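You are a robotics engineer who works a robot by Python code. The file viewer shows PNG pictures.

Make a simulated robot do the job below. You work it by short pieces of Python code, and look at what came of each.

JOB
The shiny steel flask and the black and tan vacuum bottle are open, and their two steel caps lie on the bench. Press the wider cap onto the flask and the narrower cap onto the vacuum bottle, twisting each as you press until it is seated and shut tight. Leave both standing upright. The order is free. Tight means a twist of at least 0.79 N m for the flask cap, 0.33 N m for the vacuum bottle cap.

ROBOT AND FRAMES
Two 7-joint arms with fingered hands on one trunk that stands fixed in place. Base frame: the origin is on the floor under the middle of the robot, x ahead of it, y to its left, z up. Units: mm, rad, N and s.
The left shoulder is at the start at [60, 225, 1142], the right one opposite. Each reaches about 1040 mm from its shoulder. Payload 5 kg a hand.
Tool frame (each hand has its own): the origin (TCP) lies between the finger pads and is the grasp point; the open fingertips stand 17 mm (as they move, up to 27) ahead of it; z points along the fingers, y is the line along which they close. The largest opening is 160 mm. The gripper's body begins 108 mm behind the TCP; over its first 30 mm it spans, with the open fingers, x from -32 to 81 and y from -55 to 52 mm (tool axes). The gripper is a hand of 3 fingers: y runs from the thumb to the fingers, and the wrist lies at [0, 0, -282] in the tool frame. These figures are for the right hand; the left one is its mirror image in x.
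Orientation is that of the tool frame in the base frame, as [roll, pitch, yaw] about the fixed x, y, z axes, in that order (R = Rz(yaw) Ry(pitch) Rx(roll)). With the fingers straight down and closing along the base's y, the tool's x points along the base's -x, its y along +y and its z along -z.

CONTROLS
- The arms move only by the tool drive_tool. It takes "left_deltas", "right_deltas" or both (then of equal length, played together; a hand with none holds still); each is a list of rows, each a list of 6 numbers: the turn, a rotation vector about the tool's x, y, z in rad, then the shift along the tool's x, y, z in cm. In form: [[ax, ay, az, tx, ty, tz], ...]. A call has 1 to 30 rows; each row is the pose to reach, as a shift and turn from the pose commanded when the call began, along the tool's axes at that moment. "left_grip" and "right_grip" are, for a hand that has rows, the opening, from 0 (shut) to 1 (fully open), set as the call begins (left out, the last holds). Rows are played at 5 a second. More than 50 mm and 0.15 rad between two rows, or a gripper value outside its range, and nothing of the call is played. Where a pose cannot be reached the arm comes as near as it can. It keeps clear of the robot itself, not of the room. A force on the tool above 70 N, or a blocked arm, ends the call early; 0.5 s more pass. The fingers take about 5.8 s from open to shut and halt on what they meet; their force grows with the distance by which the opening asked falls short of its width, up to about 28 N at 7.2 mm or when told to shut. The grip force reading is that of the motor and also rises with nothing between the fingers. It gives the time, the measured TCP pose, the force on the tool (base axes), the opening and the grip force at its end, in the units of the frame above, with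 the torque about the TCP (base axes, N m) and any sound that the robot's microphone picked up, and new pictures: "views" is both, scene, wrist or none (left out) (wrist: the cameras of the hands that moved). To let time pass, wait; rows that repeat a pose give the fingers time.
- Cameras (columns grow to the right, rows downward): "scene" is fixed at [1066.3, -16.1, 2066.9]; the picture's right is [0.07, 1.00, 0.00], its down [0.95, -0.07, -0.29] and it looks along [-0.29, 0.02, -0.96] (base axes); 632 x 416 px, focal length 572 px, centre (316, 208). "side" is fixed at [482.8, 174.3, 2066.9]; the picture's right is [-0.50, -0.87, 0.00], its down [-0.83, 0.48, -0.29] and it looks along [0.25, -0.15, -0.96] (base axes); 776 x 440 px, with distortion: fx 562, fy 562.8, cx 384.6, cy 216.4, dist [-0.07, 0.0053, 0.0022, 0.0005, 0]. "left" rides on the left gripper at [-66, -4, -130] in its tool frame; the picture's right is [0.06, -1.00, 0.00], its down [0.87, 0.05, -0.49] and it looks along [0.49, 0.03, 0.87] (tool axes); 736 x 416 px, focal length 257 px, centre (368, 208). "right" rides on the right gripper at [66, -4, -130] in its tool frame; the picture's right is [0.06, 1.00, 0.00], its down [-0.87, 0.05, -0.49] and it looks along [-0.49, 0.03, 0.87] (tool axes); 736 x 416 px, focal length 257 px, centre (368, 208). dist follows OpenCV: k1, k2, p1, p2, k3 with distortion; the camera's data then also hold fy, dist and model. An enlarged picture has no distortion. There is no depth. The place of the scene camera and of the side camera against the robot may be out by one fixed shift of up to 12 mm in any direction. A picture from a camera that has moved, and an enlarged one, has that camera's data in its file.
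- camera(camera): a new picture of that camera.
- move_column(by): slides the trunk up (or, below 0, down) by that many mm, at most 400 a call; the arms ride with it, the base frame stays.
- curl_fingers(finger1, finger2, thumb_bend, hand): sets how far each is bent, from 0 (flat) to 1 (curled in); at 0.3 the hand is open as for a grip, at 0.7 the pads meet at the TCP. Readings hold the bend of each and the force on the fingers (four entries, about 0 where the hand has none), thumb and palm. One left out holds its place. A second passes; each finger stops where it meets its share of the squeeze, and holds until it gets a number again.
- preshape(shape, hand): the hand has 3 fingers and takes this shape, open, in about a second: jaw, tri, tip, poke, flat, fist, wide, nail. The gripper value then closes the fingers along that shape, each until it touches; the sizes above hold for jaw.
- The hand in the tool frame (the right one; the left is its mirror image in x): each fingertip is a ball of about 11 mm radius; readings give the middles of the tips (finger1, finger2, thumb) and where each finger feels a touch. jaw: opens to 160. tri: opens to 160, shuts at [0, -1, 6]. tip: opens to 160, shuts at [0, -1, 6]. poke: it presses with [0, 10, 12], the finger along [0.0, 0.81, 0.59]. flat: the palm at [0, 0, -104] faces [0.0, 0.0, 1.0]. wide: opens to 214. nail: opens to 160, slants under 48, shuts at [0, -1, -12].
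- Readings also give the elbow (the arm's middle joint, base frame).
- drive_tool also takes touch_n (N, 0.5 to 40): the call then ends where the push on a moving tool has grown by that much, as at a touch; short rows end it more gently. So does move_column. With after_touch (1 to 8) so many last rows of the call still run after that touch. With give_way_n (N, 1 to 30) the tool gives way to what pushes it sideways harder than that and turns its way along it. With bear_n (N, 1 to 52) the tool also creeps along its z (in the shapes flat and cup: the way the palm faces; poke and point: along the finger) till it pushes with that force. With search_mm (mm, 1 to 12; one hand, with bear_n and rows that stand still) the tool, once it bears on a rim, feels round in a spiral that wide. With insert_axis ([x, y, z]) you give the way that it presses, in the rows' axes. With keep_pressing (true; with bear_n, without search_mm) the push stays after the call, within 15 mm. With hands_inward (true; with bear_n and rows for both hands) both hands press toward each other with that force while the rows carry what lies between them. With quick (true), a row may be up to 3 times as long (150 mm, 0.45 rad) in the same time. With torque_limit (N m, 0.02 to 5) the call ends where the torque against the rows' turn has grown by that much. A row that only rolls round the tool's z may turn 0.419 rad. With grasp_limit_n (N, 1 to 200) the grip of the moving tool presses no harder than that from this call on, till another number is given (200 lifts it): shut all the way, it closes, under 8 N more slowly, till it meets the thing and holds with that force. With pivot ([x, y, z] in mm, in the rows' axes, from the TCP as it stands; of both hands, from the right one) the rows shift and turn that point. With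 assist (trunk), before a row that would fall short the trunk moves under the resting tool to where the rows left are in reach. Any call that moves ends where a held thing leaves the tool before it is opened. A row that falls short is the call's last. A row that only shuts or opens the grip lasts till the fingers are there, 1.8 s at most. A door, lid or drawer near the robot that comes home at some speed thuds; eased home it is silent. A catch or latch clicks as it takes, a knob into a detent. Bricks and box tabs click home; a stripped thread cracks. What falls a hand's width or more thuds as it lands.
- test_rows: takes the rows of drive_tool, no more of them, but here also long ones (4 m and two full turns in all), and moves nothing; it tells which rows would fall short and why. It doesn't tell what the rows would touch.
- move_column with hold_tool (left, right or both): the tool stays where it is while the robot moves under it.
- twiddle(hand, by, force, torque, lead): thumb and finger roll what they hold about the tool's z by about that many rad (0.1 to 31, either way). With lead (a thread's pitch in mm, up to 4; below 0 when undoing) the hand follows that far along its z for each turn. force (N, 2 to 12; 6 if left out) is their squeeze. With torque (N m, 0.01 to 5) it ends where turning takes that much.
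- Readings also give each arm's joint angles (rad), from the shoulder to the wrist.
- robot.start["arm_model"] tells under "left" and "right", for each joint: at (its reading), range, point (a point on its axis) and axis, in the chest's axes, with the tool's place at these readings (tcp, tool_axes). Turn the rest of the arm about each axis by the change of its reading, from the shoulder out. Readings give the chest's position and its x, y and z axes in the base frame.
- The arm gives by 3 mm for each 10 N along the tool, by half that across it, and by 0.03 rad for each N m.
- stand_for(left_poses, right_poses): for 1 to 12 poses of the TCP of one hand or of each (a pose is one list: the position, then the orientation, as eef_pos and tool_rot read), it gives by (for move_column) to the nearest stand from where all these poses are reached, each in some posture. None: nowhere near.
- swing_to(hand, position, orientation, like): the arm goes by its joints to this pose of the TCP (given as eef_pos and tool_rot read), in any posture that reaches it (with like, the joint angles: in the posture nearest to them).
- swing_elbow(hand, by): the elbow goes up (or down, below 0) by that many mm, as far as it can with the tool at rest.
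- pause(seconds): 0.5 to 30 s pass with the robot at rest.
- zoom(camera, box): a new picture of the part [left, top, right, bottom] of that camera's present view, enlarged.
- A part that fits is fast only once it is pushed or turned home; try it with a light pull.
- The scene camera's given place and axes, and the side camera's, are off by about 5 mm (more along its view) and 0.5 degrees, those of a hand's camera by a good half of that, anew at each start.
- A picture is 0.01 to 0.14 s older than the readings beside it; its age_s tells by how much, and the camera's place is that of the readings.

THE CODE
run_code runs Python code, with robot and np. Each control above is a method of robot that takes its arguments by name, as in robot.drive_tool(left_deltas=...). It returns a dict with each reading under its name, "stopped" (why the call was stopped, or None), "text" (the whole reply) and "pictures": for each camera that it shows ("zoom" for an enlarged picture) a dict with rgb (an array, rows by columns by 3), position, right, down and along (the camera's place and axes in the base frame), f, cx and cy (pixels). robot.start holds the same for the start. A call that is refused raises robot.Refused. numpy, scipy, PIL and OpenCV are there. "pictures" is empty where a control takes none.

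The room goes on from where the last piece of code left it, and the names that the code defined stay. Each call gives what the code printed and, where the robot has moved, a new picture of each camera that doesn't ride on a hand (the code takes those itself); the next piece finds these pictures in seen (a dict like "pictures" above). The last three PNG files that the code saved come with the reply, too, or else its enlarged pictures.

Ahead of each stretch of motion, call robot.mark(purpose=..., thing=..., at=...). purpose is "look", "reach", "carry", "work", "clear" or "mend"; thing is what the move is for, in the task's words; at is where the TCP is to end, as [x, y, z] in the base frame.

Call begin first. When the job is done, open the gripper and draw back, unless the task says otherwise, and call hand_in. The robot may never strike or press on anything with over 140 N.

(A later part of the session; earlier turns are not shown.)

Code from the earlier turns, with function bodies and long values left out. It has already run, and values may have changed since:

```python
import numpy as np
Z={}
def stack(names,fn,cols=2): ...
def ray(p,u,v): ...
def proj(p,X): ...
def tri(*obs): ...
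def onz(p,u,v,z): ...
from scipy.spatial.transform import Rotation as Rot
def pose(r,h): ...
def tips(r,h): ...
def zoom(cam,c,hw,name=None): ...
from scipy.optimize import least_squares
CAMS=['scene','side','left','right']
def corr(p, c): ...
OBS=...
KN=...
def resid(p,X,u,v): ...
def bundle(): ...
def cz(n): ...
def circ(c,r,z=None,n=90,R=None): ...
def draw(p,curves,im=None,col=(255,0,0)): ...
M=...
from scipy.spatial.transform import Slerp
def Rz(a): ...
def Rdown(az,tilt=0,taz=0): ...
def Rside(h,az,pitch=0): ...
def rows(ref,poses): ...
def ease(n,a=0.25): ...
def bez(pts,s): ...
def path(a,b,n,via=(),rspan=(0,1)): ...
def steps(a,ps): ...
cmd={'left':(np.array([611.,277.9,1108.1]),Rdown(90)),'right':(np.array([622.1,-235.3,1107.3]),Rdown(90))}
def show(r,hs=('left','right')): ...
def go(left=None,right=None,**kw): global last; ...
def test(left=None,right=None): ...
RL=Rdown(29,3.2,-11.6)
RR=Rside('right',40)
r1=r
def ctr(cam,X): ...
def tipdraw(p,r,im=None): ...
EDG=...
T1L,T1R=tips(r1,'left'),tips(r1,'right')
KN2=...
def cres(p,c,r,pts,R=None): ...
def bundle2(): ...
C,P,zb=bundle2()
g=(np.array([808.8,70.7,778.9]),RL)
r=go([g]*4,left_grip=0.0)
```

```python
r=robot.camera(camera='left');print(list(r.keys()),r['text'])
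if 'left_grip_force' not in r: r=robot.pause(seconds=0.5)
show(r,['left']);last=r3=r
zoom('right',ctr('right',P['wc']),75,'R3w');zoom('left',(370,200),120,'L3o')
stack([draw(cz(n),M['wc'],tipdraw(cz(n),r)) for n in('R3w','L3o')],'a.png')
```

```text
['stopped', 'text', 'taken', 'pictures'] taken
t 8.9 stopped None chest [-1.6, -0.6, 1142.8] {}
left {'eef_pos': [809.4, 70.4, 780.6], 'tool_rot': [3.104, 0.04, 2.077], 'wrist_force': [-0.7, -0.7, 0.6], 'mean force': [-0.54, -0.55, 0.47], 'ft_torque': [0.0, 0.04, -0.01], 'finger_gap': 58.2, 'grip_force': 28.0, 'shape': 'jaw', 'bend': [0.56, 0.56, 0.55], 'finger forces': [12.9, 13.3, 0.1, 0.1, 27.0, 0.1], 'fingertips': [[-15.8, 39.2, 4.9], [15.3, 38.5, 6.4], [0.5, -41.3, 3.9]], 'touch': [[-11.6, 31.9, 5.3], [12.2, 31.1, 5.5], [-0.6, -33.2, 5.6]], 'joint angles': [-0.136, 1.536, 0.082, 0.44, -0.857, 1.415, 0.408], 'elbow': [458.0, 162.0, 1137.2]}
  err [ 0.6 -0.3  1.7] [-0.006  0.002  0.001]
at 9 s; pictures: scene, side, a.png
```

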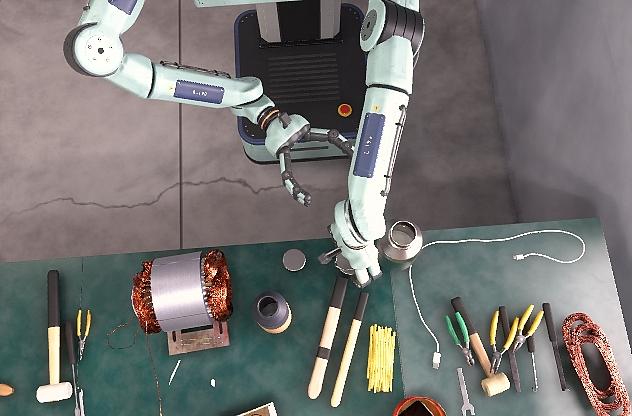

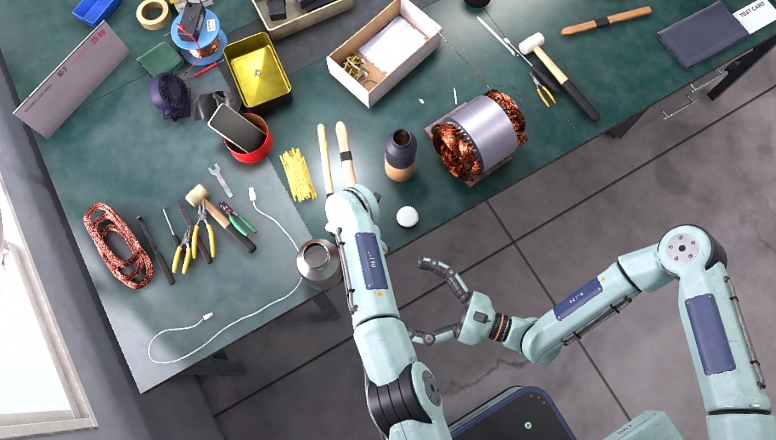

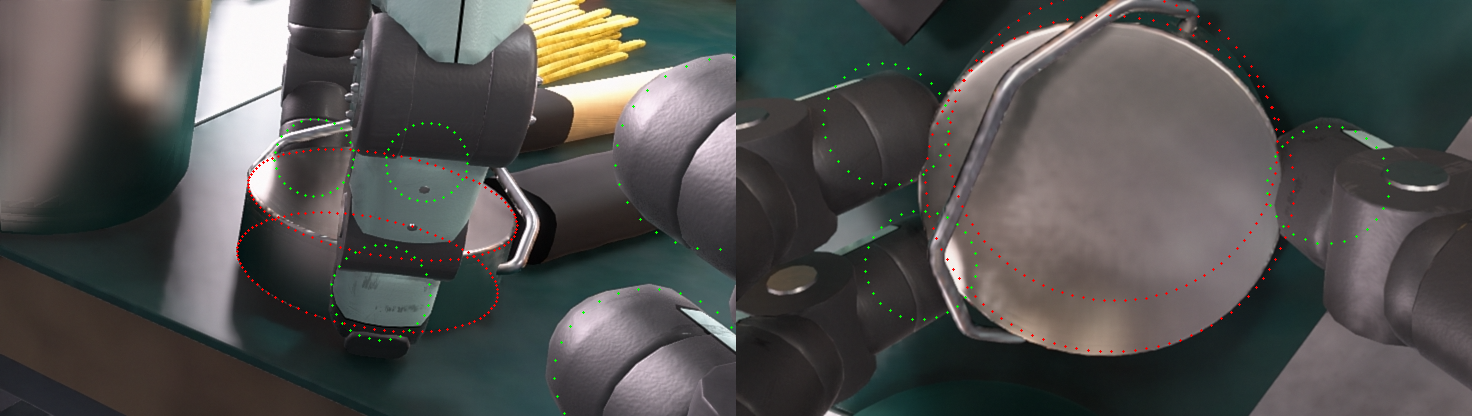

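```python
pG,RG=pose(r3,'left')
capT=RG.T@(np.array([809.8,70.2,781.0])-pG);axT=RG.T@np.array([0,0,1.]);print(capT,axT)
R2=Rz(136)@RG
top=np.array([790.8,174.3,922.3+19.5+8]);p2=top-R2@capT
pl=path(cmd['left'],(p2-[0,0,1],R2),30,via=[(809,68,880),(795,55,985),(785,120,985),(790,174,985)])
# rotation timed separately
s=np.r_[np.zeros(9),ease(21,0.2)]
sl=Slerp([0,1],Rot.from_matrix([cmd['left'][1],RG]))
pl=[(p,Rz(136*u)@sl(min(1,(i+1)/9)).as_matrix()) for i,((p,_),u) in enumerate(zip(pl,s))]
Ps=bez([cmd['left'][0],(809,68,880),(795,55,985),(785,120,985),(790,174,985),p2-[0,0,1]],np.interp(np.arange(1,31),[0,1,2,3,4,10,24,28,29,30],[0,.015,.045,.09,.15,.52,.92,.985,.996,1]))
pl=[(p,R) for p,(_,R) in zip(Ps,pl)]
flg=np.array([790.8,174.3,847.])+8*RR[:,2]
pr=[cmd['right']]*8+path(cmd['right'],(flg+[-0.6,0.9,0],RR),22)
test(pl,pr)
for (a,A),(b,B),u in zip(pl,pr,s):print(a,round(136*u),b,np.linalg.norm(a-282*A[:,2]-[58.4,224.4,1143]).round())
```

```text
[-0.385  0.267 -0.375] [-0.04   0.038 -0.998]
left (np.float64(17.41923327383694), 0.14128855849477934)
right (np.float64(13.801291366813839), 1.4953933358595673e-16)
every row is in reach
left fingertips at the last pose, as now bent (base frame): [[757.0, 199.0, 945.0], [750.0, 169.0, 943.0], [831.0, 164.0, 943.0]]
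right fingertips at the last pose, as now bent (base frame): [[850.0, 126.0, 862.0], [850.0, 126.0, 832.0], [751.0, 243.0, 847.0]]
[808.798  70.58  783.135] 0 [621.77   34.187 842.   ] 754.0
[808.738  70.31  791.605] 0 [621.77   34.187 842.   ] 754.0
[808.514  69.867 804.307] 0 [621.77   34.187 842.   ] 752.0
[807.98   69.314 821.238] 0 [621.77   34.187 842.   ] 751.0
[807.172  68.942 838.635] 0 [621.77   34.187 842.   ] 750.0
[806.11   68.947 856.021] 0 [621.77   34.187 842.   ] 748.0
[804.8    69.537 873.38 ] 0 [621.77   34.187 842.   ] 747.0
[803.24   70.97  890.668] 0 [621.77   34.187 842.   ] 746.0
[801.43   73.592 907.789] 0 [622.743  35.001 842.028] 744.0
[799.375  77.876 924.537] 1 [625.638  37.426 842.111] 743.0
[798.347  80.594 932.065] 4 [630.458  41.461 842.249] 742.0
[797.282  83.875 939.359] 9 [637.201  47.106 842.442] 741.0
[796.19   87.791 946.327] 15 [645.867  54.363 842.69 ] 740.0
[795.091  92.406 952.852] 24 [656.211  63.024 842.987] 739.0
[794.012  97.754 958.792] 32 [666.79   71.882 843.29 ] 739.0
[792.986 103.83  963.996] 40 [677.37   80.739 843.593] 738.0
[792.048 110.57  968.323] 48 [687.949  89.597 843.896] 738.0
[791.232 117.862 971.667] 56 [698.528  98.455 844.199] 738.0
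[790.567 125.564 973.962] 64 [709.107 107.313 844.502] 738.0
[790.071 133.521 975.175] 72 [719.687 116.171 844.805] 739.0
[789.756 141.579 975.274] 80 [730.266 125.029 845.108] 739.0
[789.629 149.568 974.195] 88 [740.845 133.887 845.411] 740.0
[789.693 157.263 971.801] 96 [751.425 142.745 845.714] 741.0
[789.939 164.276 967.854] 104 [762.004 151.603 846.017] 742.0
[790.147 167.701 964.814] 113 [772.337 160.255 846.313] 744.0
[790.381 170.492 961.187] 121 [780.983 167.493 846.56 ] 745.0
[790.614 172.476 957.064] 127 [787.704 173.121 846.753] 747.0
[790.813 173.581 952.62 ] 132 [792.502 177.139 846.89 ] 747.0
[790.918 173.86  949.529] 135 [795.377 179.546 846.973] 748.0
[790.949 173.878 948.4  ] 136 [796.328 180.342 847.   ] 748.0
at 9 s; pictures: scene, side
```

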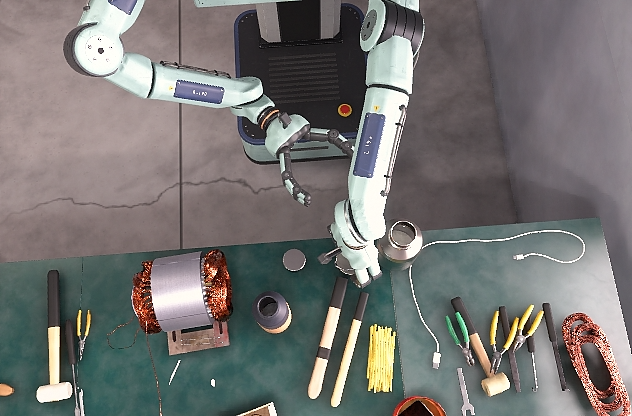

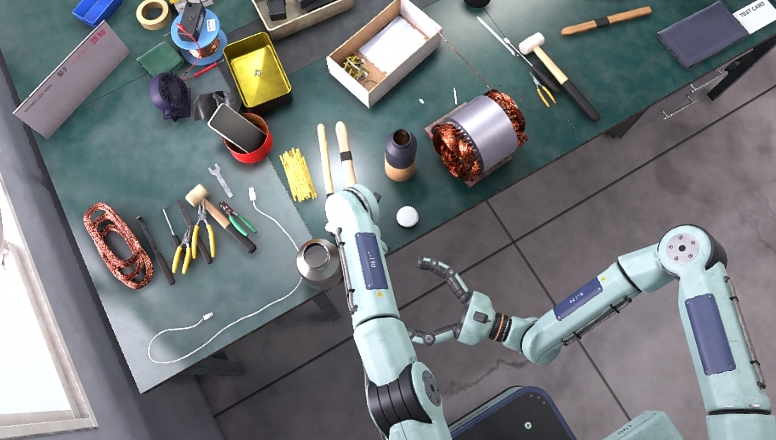

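```python
robot.mark(purpose='carry',thing='wider cap',at=[791,174,949])
r=r4=go(pl,pr,views='wrist')
Z['L4']=dict(r['pictures']['left'],cam='left');Z['R4']=dict(r['pictures']['right'],cam='right')
def capM(r,h,capT,axT,rad,hh):
    p,R=pose(r,h);c=p+R@capT;a=R@axT;u=np.cross(a,[1,0,0]);u/=np.linalg.norm(u);B=np.c_[u,np.cross(a,u),a]
    print('cap top',c,'bottom',c-hh*a,'axis',a)
    return [circ(c,rad,R=B),circ(c-hh*a,rad,R=B)]
M['fl']=[circ(P['fl'],26.8),circ(P['fl'],47.5,790),circ(P['fl'],47.5,865)]
cm=capM(r,'left',capT,axT,33.7,19.5)
zoom('right',(368,60),130,'R4z');zoom('left',(370,200),120,'L4o')
stack([draw(cz(n),cm,draw(cz(n),M['fl']),(0,255,0)) for n in('L4','R4','L4o','R4z')],'a.png')
```

```text
t 15.4 stopped None chest [1.0, 0.4, 1141.9] {"left joints allow a turn about the tool's z of": [5.585, -0.524], "right joints allow a turn about the tool's z of": [5.934, -1.571]}
left {'eef_pos': [791.7, 174.2, 947.9], 'tool_rot': [3.105, 0.042, -1.832], 'wrist_force': [0.7, -1.0, -0.7], 'ft_torque': [-0.05, 0.01, -0.03], 'finger_gap': 57.9, 'grip_force': 28.1, 'shape': 'jaw', 'bend': [0.56, 0.56, 0.55], 'finger forces': [13.5, 13.7, 0.1, 0.0, 27.0, 0.1], 'fingertips': [[-15.8, 39.2, 4.9], [15.3, 38.5, 6.4], [0.5, -41.3, 3.9]], 'touch': [[-12.3, 31.8, 5.1], [12.1, 30.4, 5.1], [0.6, -32.2, 4.3]], 'joint angles': [-0.185, 1.229, -0.234, 0.572, -0.695, 1.702, 2.498], 'elbow': [445.9, 200.7, 1254.0]}
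  err [ 0.751  0.322 -0.5  ] [ 0.002 -0.001  0.   ]
right {'eef_pos': [795.7, 180.2, 846.1], 'tool_rot': [2.802, -1.567, 1.041], 'wrist_force': [0.0, 0.5, 0.7], 'ft_torque': [0.0, 0.02, 0.02], 'finger_gap': 129.6, 'grip_force': 0.0, 'shape': 'jaw', 'bend': [0.37, 0.37, 0.38], 'finger forces': [0.0, 0.0, 0.0, 0.0, 0.0, 0.0], 'fingertips': [[15.3, 75.6, 6.6], [-14.2, 75.9, 5.6], [-0.2, -76.9, 4.7]], 'joint angles': [0.208, 1.658, 0.606, 1.354, 2.093, 0.944, -2.442], 'elbow': [452.9, -257.6, 1055.9]}
  err [-0.628 -0.142 -0.9  ] [-0.003  0.002  0.003]
cap top [791.55  174.621 948.3  ] bottom [791.579 174.654 928.801] axis [-0.001 -0.002  1.   ]
at 15 s; pictures: scene, side, a.png
```

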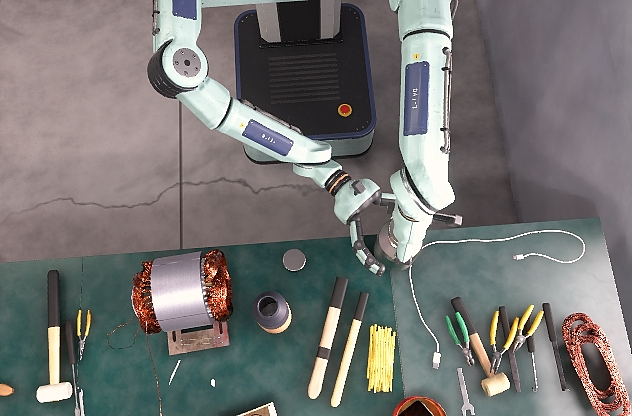

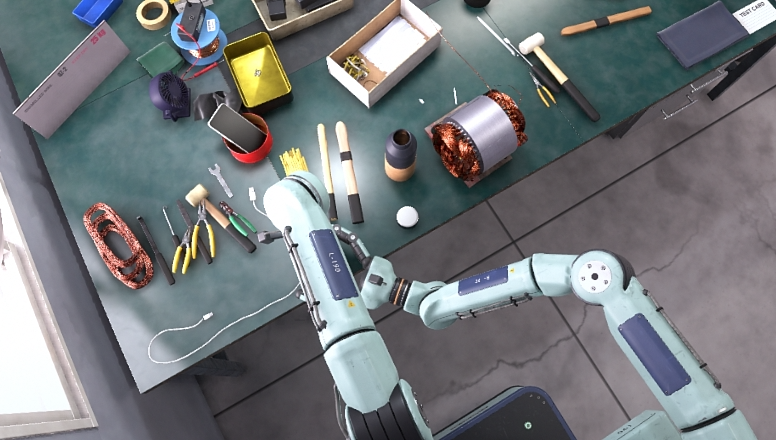

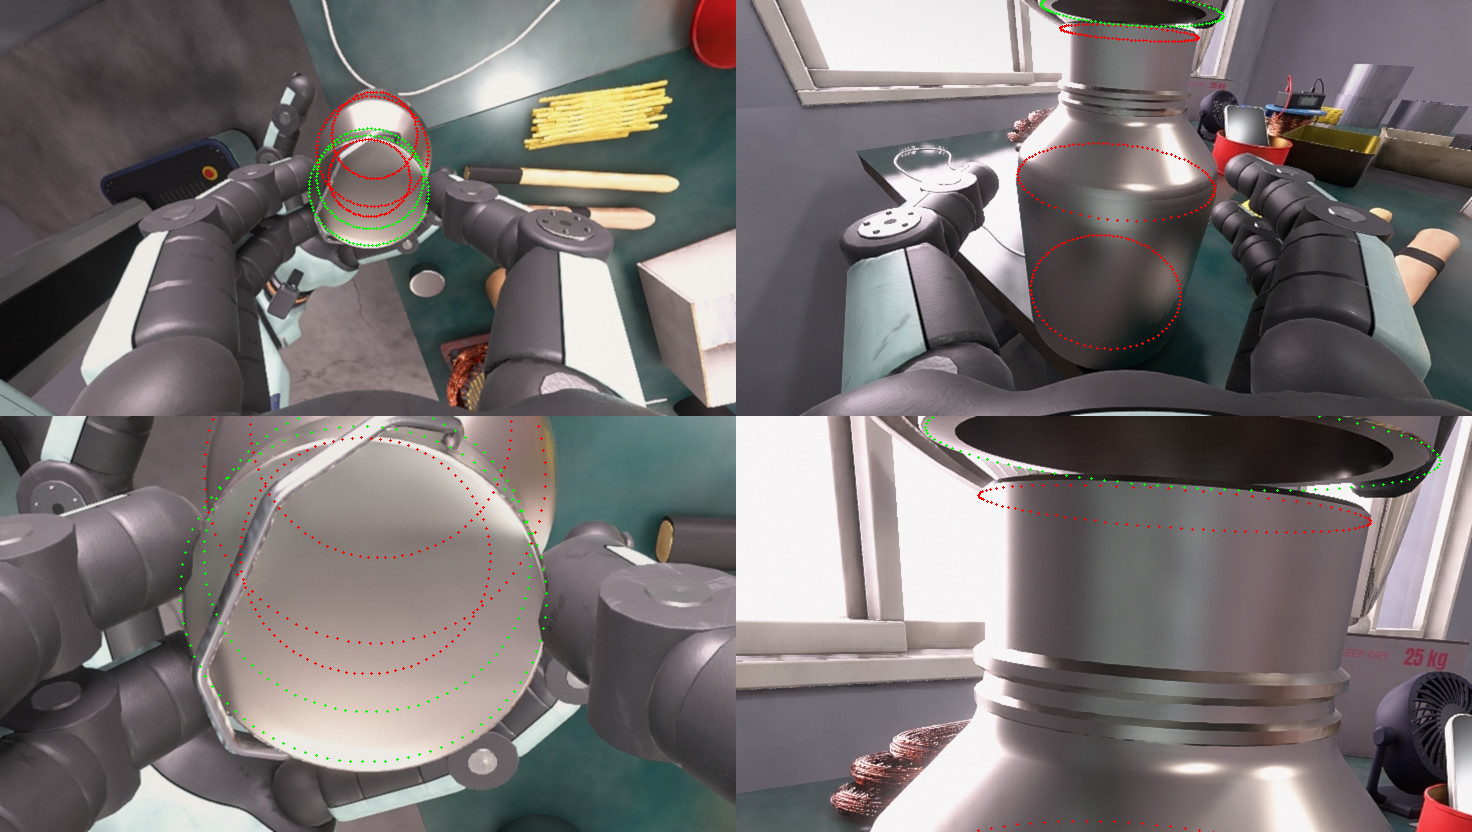

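```python
robot.mark(purpose='reach',thing='steel flask',at=[796,180,847])
r=r5=go(right=[cmd['right']]*2,right_grip=0.0)
cm=capM(r,'left',capT,axT,33.7,19.5)
zoom('right',(385,60),130,'R5z');zoom('left',(370,170),150,'L5o');zoom('right',(368,208),368,'R5');zoom('scene',(398,250),52,'S5')
stack([draw(cz(n),cm,draw(cz(n),M['fl']),(0,255,0)) for n in('S5','R5','L5o','R5z')],'a.png')
```

```text
t 18.1 stopped None chest [0.8, 0.4, 1141.9] {"right joints allow a turn about the tool's z of": [5.934, -1.571]}
right {'eef_pos': [795.5, 180.4, 846.3], 'tool_rot': [2.71, -1.566, 1.13], 'wrist_force': [0.5, 0.4, 0.2], 'mean force': [0.49, -0.34, 0.02], 'ft_torque': [0.0, -0.02, -0.02], 'finger_gap': 88.0, 'grip_force': 28.9, 'shape': 'jaw', 'bend': [0.47, 0.47, 0.49], 'finger forces': [14.4, 13.9, 0.0, 0.0, 26.5, 0.0], 'fingertips': [[15.7, 57.4, 5.8], [-15.0, 56.2, 5.8], [0.0, -55.2, 5.3]], 'touch': [[14.7, 48.7, 4.6], [-15.4, 48.9, 4.9], [0.4, -48.4, -2.7]], 'joint angles': [0.208, 1.658, 0.606, 1.354, 2.093, 0.946, -2.443], 'elbow': [452.9, -257.6, 1055.9]}
  err [-0.828  0.058 -0.7  ] [-0.004  0.002  0.   ]
cap top [791.351 174.721 948.6  ] bottom [791.38  174.754 929.101] axis [-0.001 -0.002  1.   ]
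Traceback (most recent call last):
  File "code18", line 5, in <module>
    zoom('right',(385,60),130,'R5z');zoom('left',(370,170),150,'L5o');zoom('right',(368,208),368,'R5');zoom('scene',(398,250),52,'S5')
                                                                      ~~~~^^^^^^^^^^^^^^^^^^^^^^^^^^^^
  File "code4", line 12, in zoom
    r=robot.zoom(camera=cam,box=[float(c[0]-hw),float(c[1]-hh),float(c[0]+hw),float(c[1]+hh)])
Refused: -9.999999974752427e-07 is not a number from 0 to 416
at 18 s; pictures: scene, side, 084_zoom.png, 085_zoom.png
```

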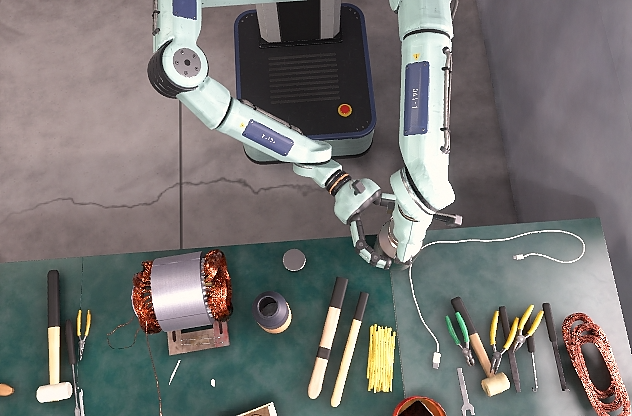

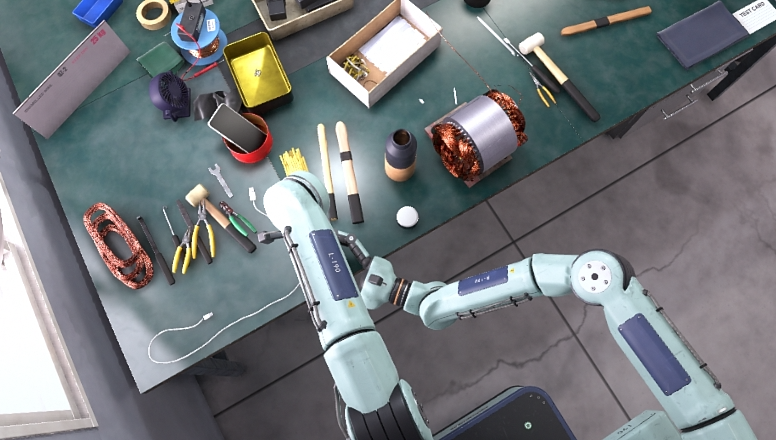

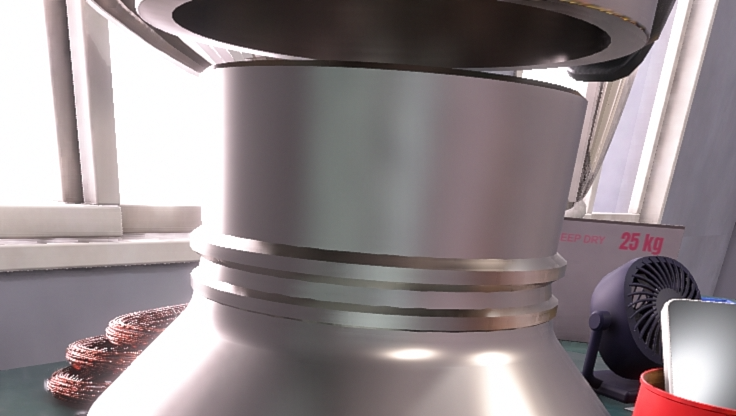

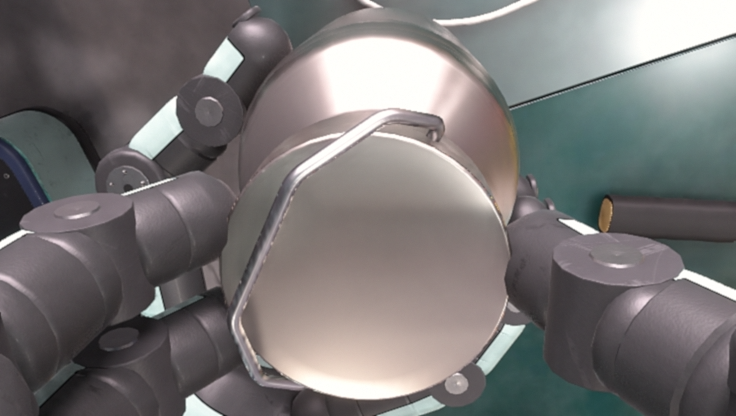

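```python
def full(cam,name):
    Z[name]=dict(robot.camera(camera=cam)['pictures'][cam],cam=cam)
full('right','R5');zoom('scene',(398,250),52,'S5')
stack([draw(cz(n),cm,draw(cz(n),M['fl']+[circ(P['fl'],28.3,901)]),(0,255,0)) for n in('S5','R5','L5o','R5z')],'a.png')
```

```text
at 18 s; pictures: a.png
```

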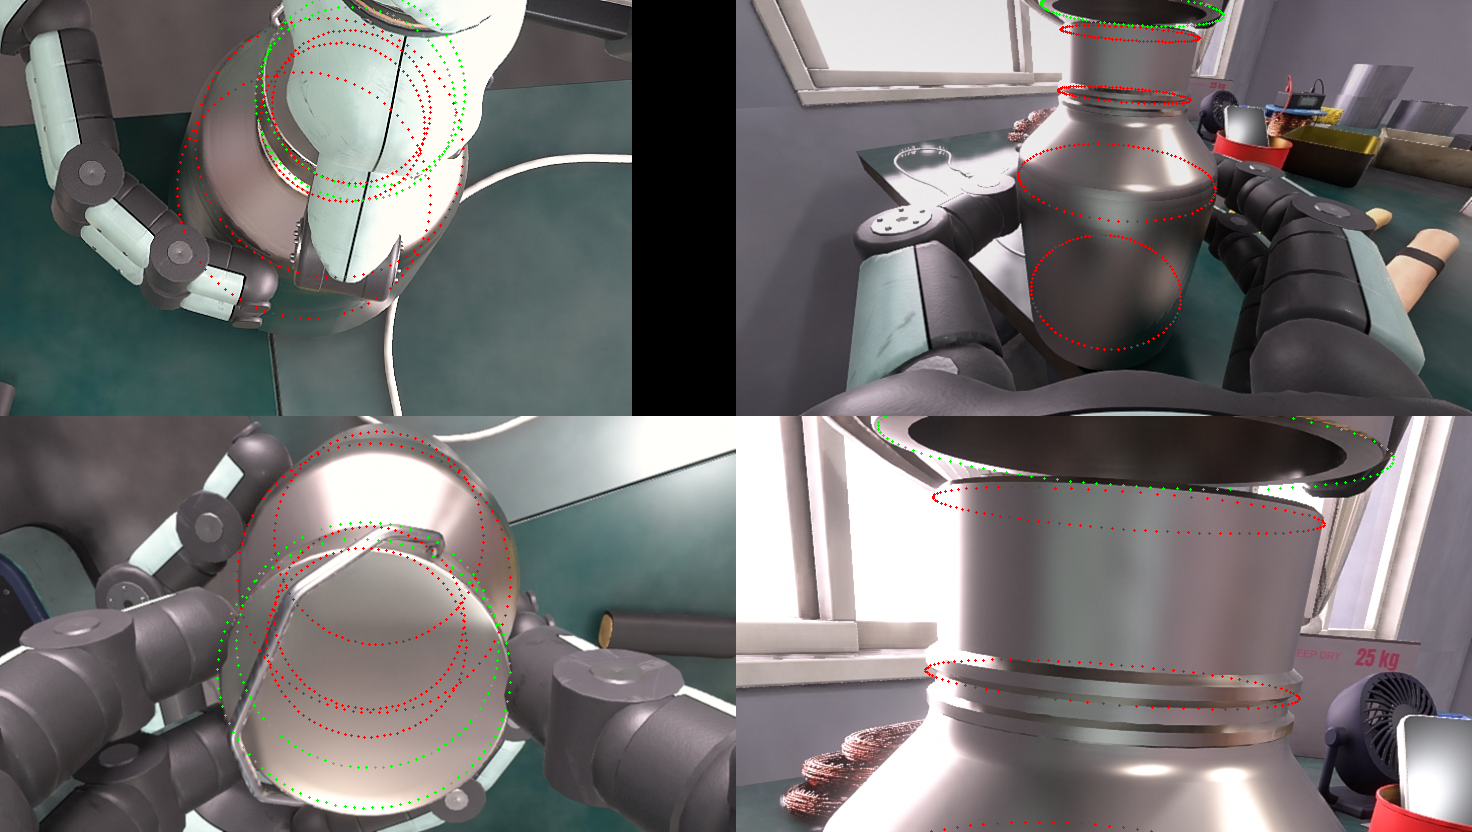

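```python
robot.mark(purpose='carry',thing='wider cap',at=[791,174,927])
p0,R0=cmd['left']
ps=[(p0+[-0.7,-0.2,-d],R0) for d in (2,5,8,11,13,15,17,19,21,23,25)]
r=r6=go(ps,touch_n=4)
show(r,['right'])
cm=capM(r,'left',capT,axT,33.7,19.5)
zoom('right',(385,60),130,'R6z');zoom('left',(370,170),150,'L6o')
stack([draw(cz(n),cm,draw(cz(n),M['fl']+[circ(P['fl'],28.3,901)]),(0,255,0)) for n in('L6o','R6z')],'a.png')
```

```text
t 20.9 stopped stopped in row 11 (left hand): the force on the tool changed by as much as was asked; the commanded pose now lies on the row's line, as far along as the tool got chest [0.8, 0.5, 1141.8] {"left joints allow a turn about the tool's z of": [5.585, -0.524], 'stopped in row 11 (left hand)': "the force on the tool changed by as much as was asked; the commanded pose now lies on the row's line, as far along as the tool got"}
left {'eef_pos': [791.5, 174.2, 927.3], 'tool_rot': [3.107, 0.041, -1.836], 'wrist_force': [3.1, -0.3, -0.2], 'ft_torque': [-0.01, -0.06, 0.0], 'finger_gap': 57.4, 'grip_force': 28.2, 'shape': 'jaw', 'bend': [0.56, 0.56, 0.55], 'finger forces': [14.2, 13.9, 0.0, 0.0, 28.9, 0.1], 'fingertips': [[-15.8, 39.2, 4.9], [15.3, 38.5, 6.4], [0.5, -41.3, 3.9]], 'touch': [[-11.7, 31.9, 5.0], [12.2, 30.7, 5.4], [0.1, -32.7, 4.5]], 'joint angles': [-0.18, 1.232, -0.229, 0.614, -0.674, 1.637, 2.529], 'elbow': [448.3, 201.6, 1255.1]}
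  err [0. 0. 0.] [0. 0. 0.]
t 20.9 stopped stopped in row 11 (left hand): the force on the tool changed by as much as was asked; the commanded pose now lies on the row's line, as far along as the tool got chest [0.8, 0.5, 1141.8] {"left joints allow a turn about the tool's z of": [5.585, -0.524], 'stopped in row 11 (left hand)': "the force on the tool changed by as much as was asked; the commanded pose now lies on the row's line, as far along as the tool got"}
right {'eef_pos': [795.4, 178.9, 845.8], 'tool_rot': [2.527, -1.563, 1.314], 'wrist_force': [-1.6, 0.3, -0.7], 'ft_torque': [-0.03, 0.0, 0.03], 'finger_gap': 88.0, 'grip_force': 27.4, 'shape': 'jaw', 'bend': [0.47, 0.47, 0.49], 'finger forces': [14.7, 13.5, 0.1, 0.0, 28.8, 0.0], 'fingertips': [[15.7, 57.4, 5.8], [-15.0, 56.2, 5.8], [0.0, -55.2, 5.3]], 'touch': [[14.5, 49.1, 5.9], [-14.7, 49.4, 4.9], [-0.8, -48.4, -4.1]], 'joint angles': [0.208, 1.658, 0.604, 1.358, 2.094, 0.948, -2.447], 'elbow': [454.2, -257.0, 1057.1]}
  err [-0.928 -1.442 -1.2  ] [-0.008  0.002  0.001]
cap top [791.351 174.622 927.7  ] bottom [791.413 174.626 908.2  ] axis [-0.003 -0.     1.   ]
at 21 s; pictures: scene, side, a.png
```

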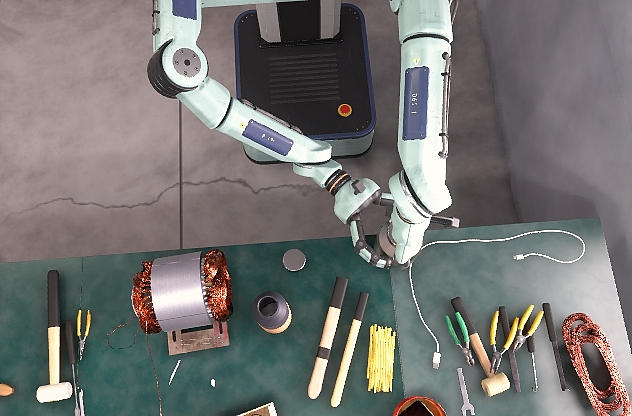

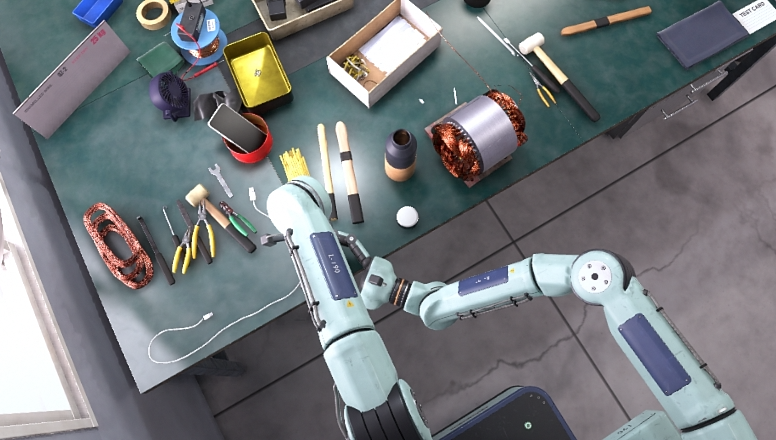

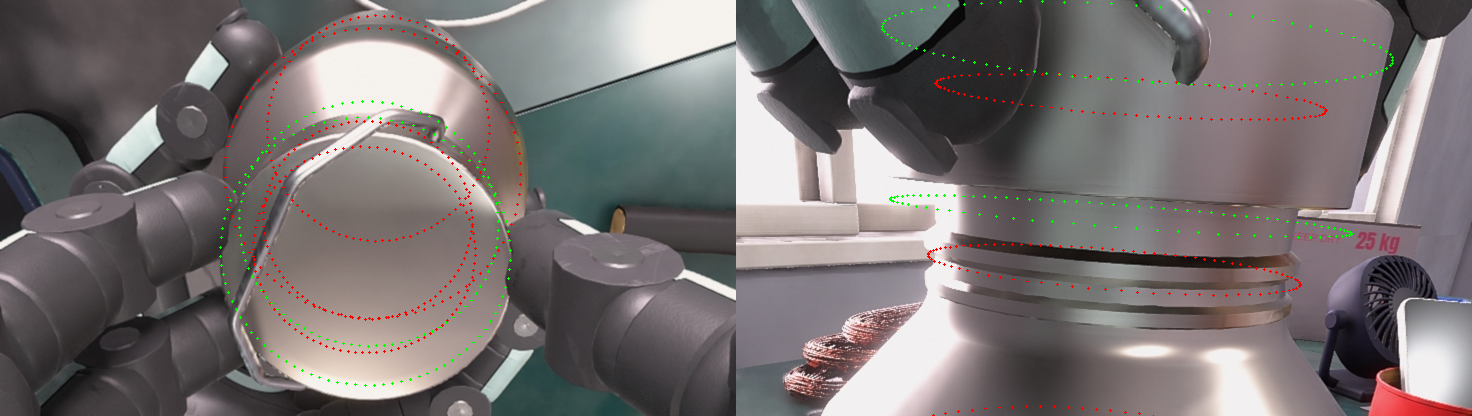

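```python
print(Z['L6o']['position']-Z['L5o']['position'])
def twist(h,angs,capT,axT,**kw):
    global last
    rw=[]
    for a in angs:
        rv=-axT*a;Rm=Rot.from_rotvec(rv).as_matrix()
        rw.append([float(v) for v in np.r_[rv,(capT-Rm@capT)/10]])
    r=robot.drive_tool(**{h+'_deltas':rw},**kw);last=r;cmd[h]=pose(r,h);show(r);return r
robot.mark(purpose='work',thing='wider cap',at=[791,174,925])
angs=np.cumsum([0,0.02,0.08]+[0.145]*27)
r=r7=twist('left',angs,capT,axT,bear_n=10,torque_limit=0.4,keep_pressing=True)
cm=capM(r,'left',capT,axT,33.7,19.5)
zoom('right',(385,60),130,'R7z');zoom('left',(370,170),150,'L7o')
stack([draw(cz(n),cm,draw(cz(n),M['fl']+[circ(P['fl'],28.3,901)]),(0,255,0)) for n in('L7o','R7z')],'a.png')
```

```text
[ -0.5  -0.7 -18.8]
t 27.4 stopped None chest [-0.7, -0.2, 1141.4] {"left joints allow a turn about the tool's z of": [1.571, -4.538]}
left {'eef_pos': [790.0, 175.0, 924.0], 'tool_rot': [3.102, 0.034, 0.435], 'wrist_force': [2.7, 0.4, 9.1], 'still pressing with': 10, 'ft_torque': [0.12, 0.07, 0.08], 'finger_gap': 58.0, 'grip_force': 27.9, 'shape': 'jaw', 'bend': [0.56, 0.56, 0.55], 'finger forces': [15.4, 16.3, 0.1, 0.1, 29.0, 0.1], 'fingertips': [[-15.8, 39.2, 4.9], [15.3, 38.5, 6.4], [0.5, -41.3, 3.9]], 'touch': [[-11.7, 32.0, 4.9], [12.5, 31.2, 4.9], [0.5, -33.4, 4.4]], 'joint angles': [-0.003, 1.199, 0.234, 0.672, -1.016, 1.627, -1.389], 'elbow': [447.2, 253.8, 1251.5]}
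  err [0. 0. 0.] [0. 0. 0.]
right {'eef_pos': [795.1, 178.8, 845.7], 'tool_rot': [2.568, -1.565, 1.269], 'wrist_force': [-1.4, -0.7, 0.2], 'ft_torque': [-0.07, -0.01, -0.08], 'finger_gap': 88.0, 'grip_force': 28.7, 'shape': 'jaw', 'bend': [0.47, 0.47, 0.49], 'finger forces': [14.7, 13.9, 0.1, 0.0, 28.3, 0.1], 'fingertips': [[15.7, 57.4, 5.8], [-15.0, 56.2, 5.8], [0.0, -55.2, 5.3]], 'touch': [[16.0, 49.4, 4.4], [-15.2, 49.5, 4.9], [0.0, -48.0, -4.5]], 'joint angles': [0.206, 1.66, 0.604, 1.358, 2.096, 0.949, -2.449], 'elbow': [450.0, -257.7, 1057.3]}
  err [-1.228 -1.542 -1.3  ] [-0.006  0.002 -0.003]
cap top [789.77  174.615 924.398] bottom [789.892 174.629 904.899] axis [-0.006 -0.001  1.   ]
at 27 s; pictures: scene, side, a.png
```

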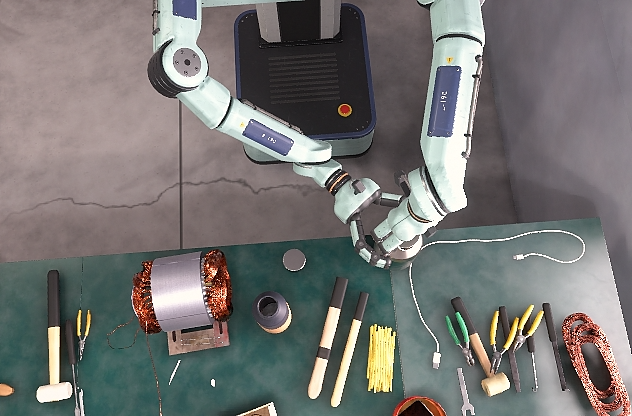

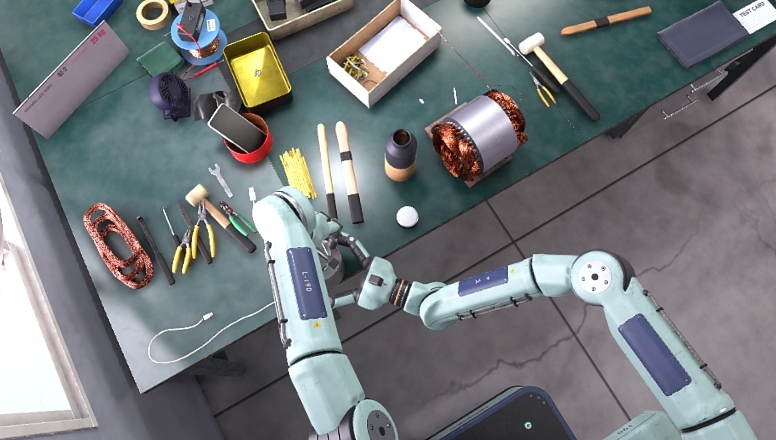

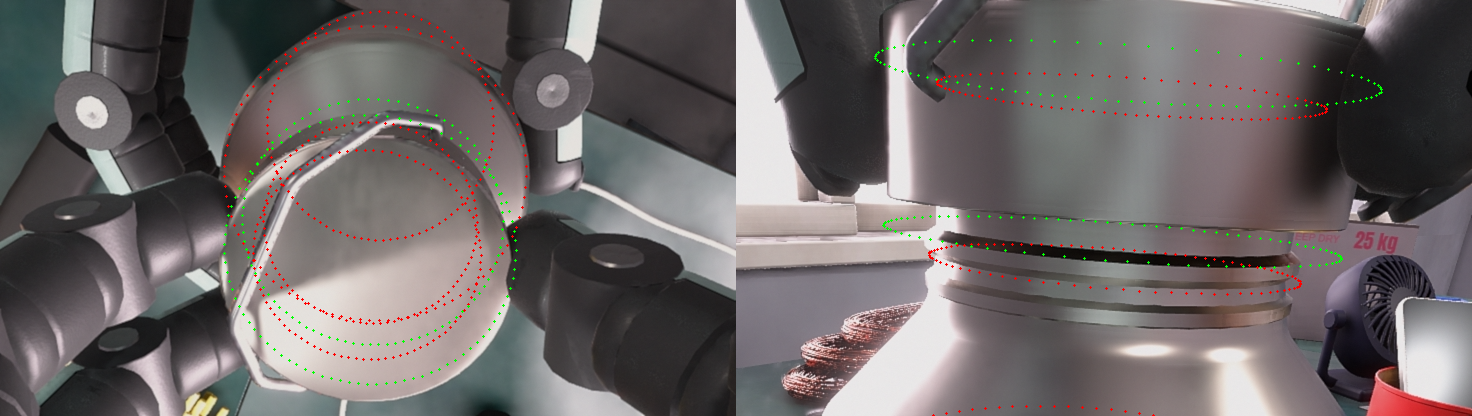

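```python
angs=np.cumsum([0.04]+[0.08]*18)
r=r8=twist('left',angs,capT,axT,bear_n=10,torque_limit=0.7,keep_pressing=True)
cm=capM(r,'left',capT,axT,33.7,19.5)
zoom('right',(385,60),130,'R8z');zoom('left',(370,170),150,'L8o')
stack([draw(cz(n),cm,draw(cz(n),M['fl']+[circ(P['fl'],28.3,901)]),(0,255,0)) for n in('L8o','R8z')],'a.png')
```

```text
t 31.7 stopped None chest [-0.9, -0.1, 1141.3] {"left joints allow a turn about the tool's z of": [0.0, -6.109]}
left {'eef_pos': [790.3, 173.8, 924.9], 'tool_rot': [3.112, 0.038, -1.043], 'wrist_force': [1.4, -0.2, 9.1], 'still pressing with': 10, 'ft_torque': [0.03, 0.03, 0.13], 'finger_gap': 58.0, 'grip_force': 28.0, 'shape': 'jaw', 'bend': [0.56, 0.57, 0.55], 'finger forces': [15.5, 15.6, 0.1, 0.0, 29.7, 0.0], 'fingertips': [[-15.6, 37.6, 6.5], [15.3, 38.5, 6.4], [0.5, -41.3, 3.9]], 'touch': [[-11.9, 31.1, 5.0], [11.7, 30.5, 6.1], [-0.7, -33.3, 4.1]], 'joint angles': [-0.04, 1.271, 0.243, 0.541, -1.141, 1.763, -2.923], 'elbow': [453.1, 231.0, 1230.3]}
  err [0. 0. 0.] [0. 0. 0.]
right {'eef_pos': [794.9, 178.8, 845.7], 'tool_rot': [2.656, -1.565, 1.183], 'wrist_force': [-1.1, 0.7, 0.0], 'ft_torque': [-0.02, 0.01, -0.12], 'finger_gap': 88.0, 'grip_force': 28.1, 'shape': 'jaw', 'bend': [0.47, 0.47, 0.49], 'finger forces': [14.6, 13.6, 0.0, 0.1, 29.1, 0.1], 'fingertips': [[15.7, 57.4, 5.8], [-15.0, 56.2, 5.8], [0.0, -55.2, 5.3]], 'touch': [[15.0, 48.6, 4.7], [-14.9, 48.0, 4.8], [-0.1, -47.6, -4.9]], 'joint angles': [0.208, 1.66, 0.604, 1.358, 2.098, 0.951, -2.449], 'elbow': [450.0, -257.7, 1057.3]}
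  err [-1.428 -1.542 -1.3  ] [-0.005  0.002 -0.001]
cap top [789.893 173.991 925.297] bottom [790.047 174.035 905.798] axis [-0.008 -0.002  1.   ]
at 32 s; pictures: scene, side, a.png
```

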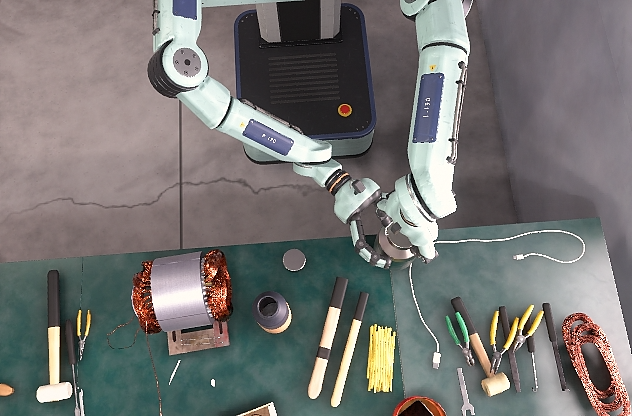

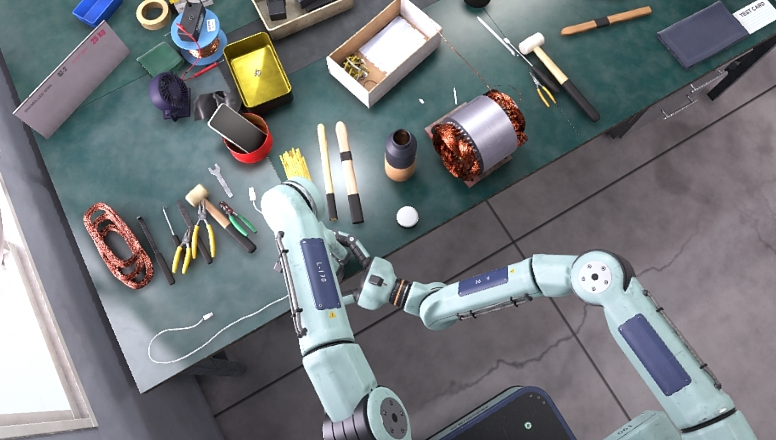

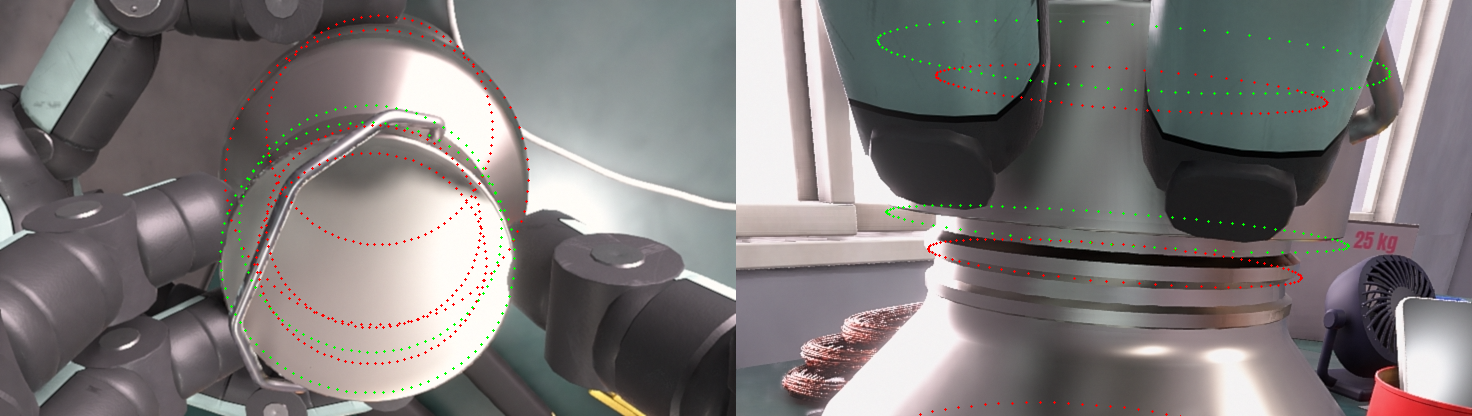

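```python
robot.mark(purpose='work',thing='wider cap',at=[791,174,923])
r=robot.drive_tool(left_deltas=[[0]*6],left_grip=92/160);cmd['left']=pose(r,'left');show(r,['left'])
zoom('right',(385,60),130,'R9z');zoom('left',(370,170),150,'L9o')
cm=[circ(P['fl'],33.7,926),circ(P['fl'],33.7,906.5)]
stack([draw(cz(n),cm,draw(cz(n),M['fl']+[circ(P['fl'],28.3,901)]),(0,255,0)) for n in('L9o','R9z')],'a.png')
p0,R0=cmd['left'];az0=np.degrees(np.arctan2(R0[1,1],R0[0,1]));print(az0)
```

```text
t 33.3 stopped None chest [-0.4, 0.0, 1141.3] {"left joints allow a turn about the tool's z of": [0.0, -6.109]}
left {'eef_pos': [790.3, 174.5, 919.2], 'tool_rot': [3.109, 0.04, -1.045], 'wrist_force': [-0.1, -0.6, 0.2], 'mean force': [0.08, 0.05, 2.99], 'ft_torque': [-0.01, 0.01, 0.02], 'finger_gap': 89.4, 'grip_force': 0.1, 'shape': 'jaw', 'bend': [0.47, 0.47, 0.48], 'finger forces': [0.1, 0.0, 0.0, 0.0, 0.0, 0.0], 'fingertips': [[-15.2, 55.8, 5.7], [15.2, 55.5, 6.6], [-0.6, -58.7, 4.0]], 'joint angles': [-0.037, 1.276, 0.244, 0.543, -1.14, 1.759, -2.923], 'elbow': [455.9, 230.7, 1225.5]}
  err [0. 0. 0.] [0. 0. 0.]
-149.79938623744303
at 33 s; pictures: scene, side, a.png
```

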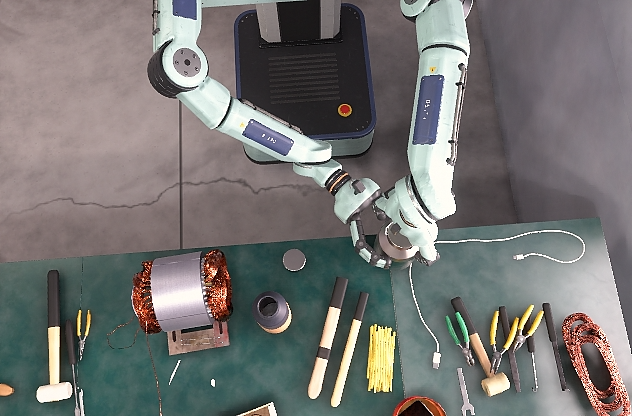

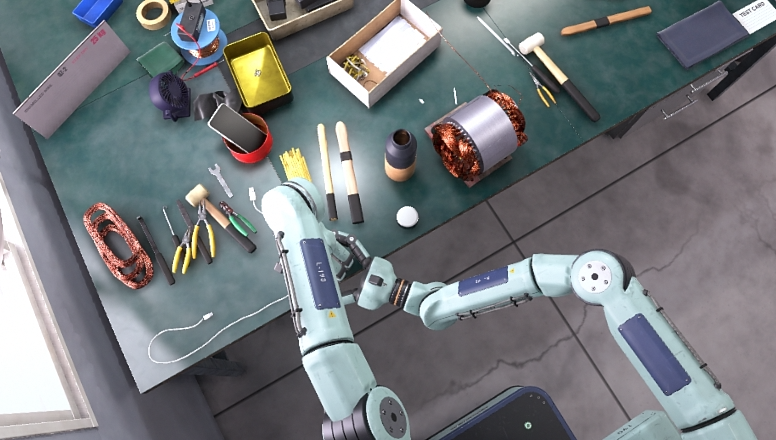

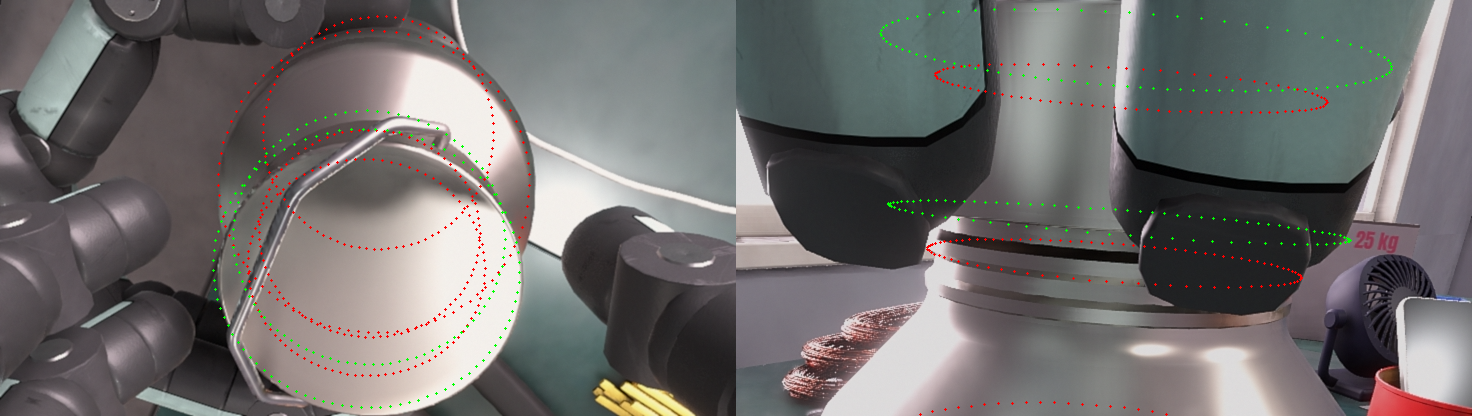

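```python
pt=np.array([790.7,174.3,921.5])
A=np.degrees(np.cumsum([0.07,0.135,0.25,0.36,0.4,0.4,0.4,0.4,0.33,0.2,0.08]))
ps=[]
for i,a in enumerate(A):
    Rv=Rdown(az0+a)
    if i==0: ps.append(((p0+pt)/2,Slerp([0,1],Rot.from_matrix([Rz(a)@R0,Rv]))(0.5).as_matrix()))
    else: ps.append((pt,Rv))
test(ps)
r=go(ps)
zoom('left',(370,190),150,'L9o')
r=r10=go([cmd['left']]*2,left_grip=0.0)
show(r,['right'])
zoom('right',(385,60),130,'R10z');zoom('left',(370,190),150,'L10o')
stack([draw(cz(n),cm,draw(cz(n),M['fl']+[circ(P['fl'],28.3,901)]),(0,255,0)) for n in('L9o','L10o','R10z')],'a.png')
```

```text
left (np.float64(1.171537451385983), 0.4)
every row is in reach
left fingertips at the last pose, as now bent (base frame): [[848.0, 183.0, 915.0], [836.0, 210.0, 915.0], [738.0, 151.0, 918.0]]
t 36.2 stopped None chest [-0.4, -0.1, 1141.2] {"left joints allow a turn about the tool's z of": [3.142, -3.316]}
left {'eef_pos': [789.4, 173.9, 920.5], 'tool_rot': [-3.135, 0.002, 1.984], 'wrist_force': [0.8, -0.8, 0.1], 'ft_torque': [0.02, 0.0, -0.02], 'finger_gap': 89.9, 'grip_force': 0.0, 'shape': 'jaw', 'bend': [0.47, 0.47, 0.48], 'finger forces': [0.0, 0.0, 0.0, 0.0, 0.0, 0.1], 'fingertips': [[-15.2, 55.8, 5.7], [15.2, 55.5, 6.6], [-0.6, -58.7, 4.0]], 'joint angles': [-0.197, 1.199, -0.33, 0.71, -0.485, 1.524, 0.049], 'elbow': [444.3, 203.6, 1267.5]}
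  err [-1.3 -0.4 -1. ] [-0.004  0.005  0.003]
t 38.2 stopped None chest [-0.4, 0.0, 1141.1] {"left joints allow a turn about the tool's z of": [3.142, -3.316]}
left {'eef_pos': [788.8, 175.2, 921.0], 'tool_rot': [-3.137, 0.001, 1.981], 'wrist_force': [0.0, -0.8, 0.2], 'mean force': [0.11, 0.07, 0.05], 'ft_torque': [0.02, 0.0, 0.07], 'finger_gap': 59.5, 'grip_force': 27.2, 'shape': 'jaw', 'bend': [0.56, 0.56, 0.55], 'finger forces': [12.4, 12.1, 0.1, 0.0, 25.1, 0.1], 'fingertips': [[-15.0, 38.6, 5.8], [15.0, 39.1, 5.5], [-0.3, -41.3, 3.7]], 'touch': [[-11.6, 32.1, 5.8], [11.7, 32.9, 6.0], [1.1, -31.8, 3.9]], 'joint angles': [-0.197, 1.199, -0.328, 0.714, -0.485, 1.52, 0.049], 'elbow': [444.3, 203.6, 1267.5]}
  err [-1.9  0.9 -0.5] [-0.003  0.004 -0.   ]
t 38.2 stopped None chest [-0.4, 0.0, 1141.1] {"left joints allow a turn about the tool's z of": [3.142, -3.316]}
right {'eef_pos': [795.3, 178.9, 845.7], 'tool_rot': [2.782, -1.563, 1.06], 'wrist_force': [-1.5, 0.4, 0.0], 'mean force': [-2.27, 0.28, -0.03], 'ft_torque': [-0.05, 0.04, -0.08], 'finger_gap': 88.0, 'grip_force': 28.1, 'shape': 'jaw', 'bend': [0.47, 0.47, 0.49], 'finger forces': [14.8, 13.5, 0.1, 0.0, 28.8, 0.0], 'fingertips': [[15.7, 57.4, 5.8], [-15.0, 56.2, 5.8], [0.0, -55.2, 5.3]], 'touch': [[15.3, 48.9, 4.5], [-13.9, 47.7, 5.4], [-0.2, -47.4, -4.4]], 'joint angles': [0.208, 1.658, 0.604, 1.358, 2.096, 0.949, -2.447], 'elbow': [450.0, -257.7, 1057.3]}
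  err [-1.028 -1.442 -1.3  ] [-0.007  0.004  0.002]
at 38 s; pictures: scene, side, a.png
```

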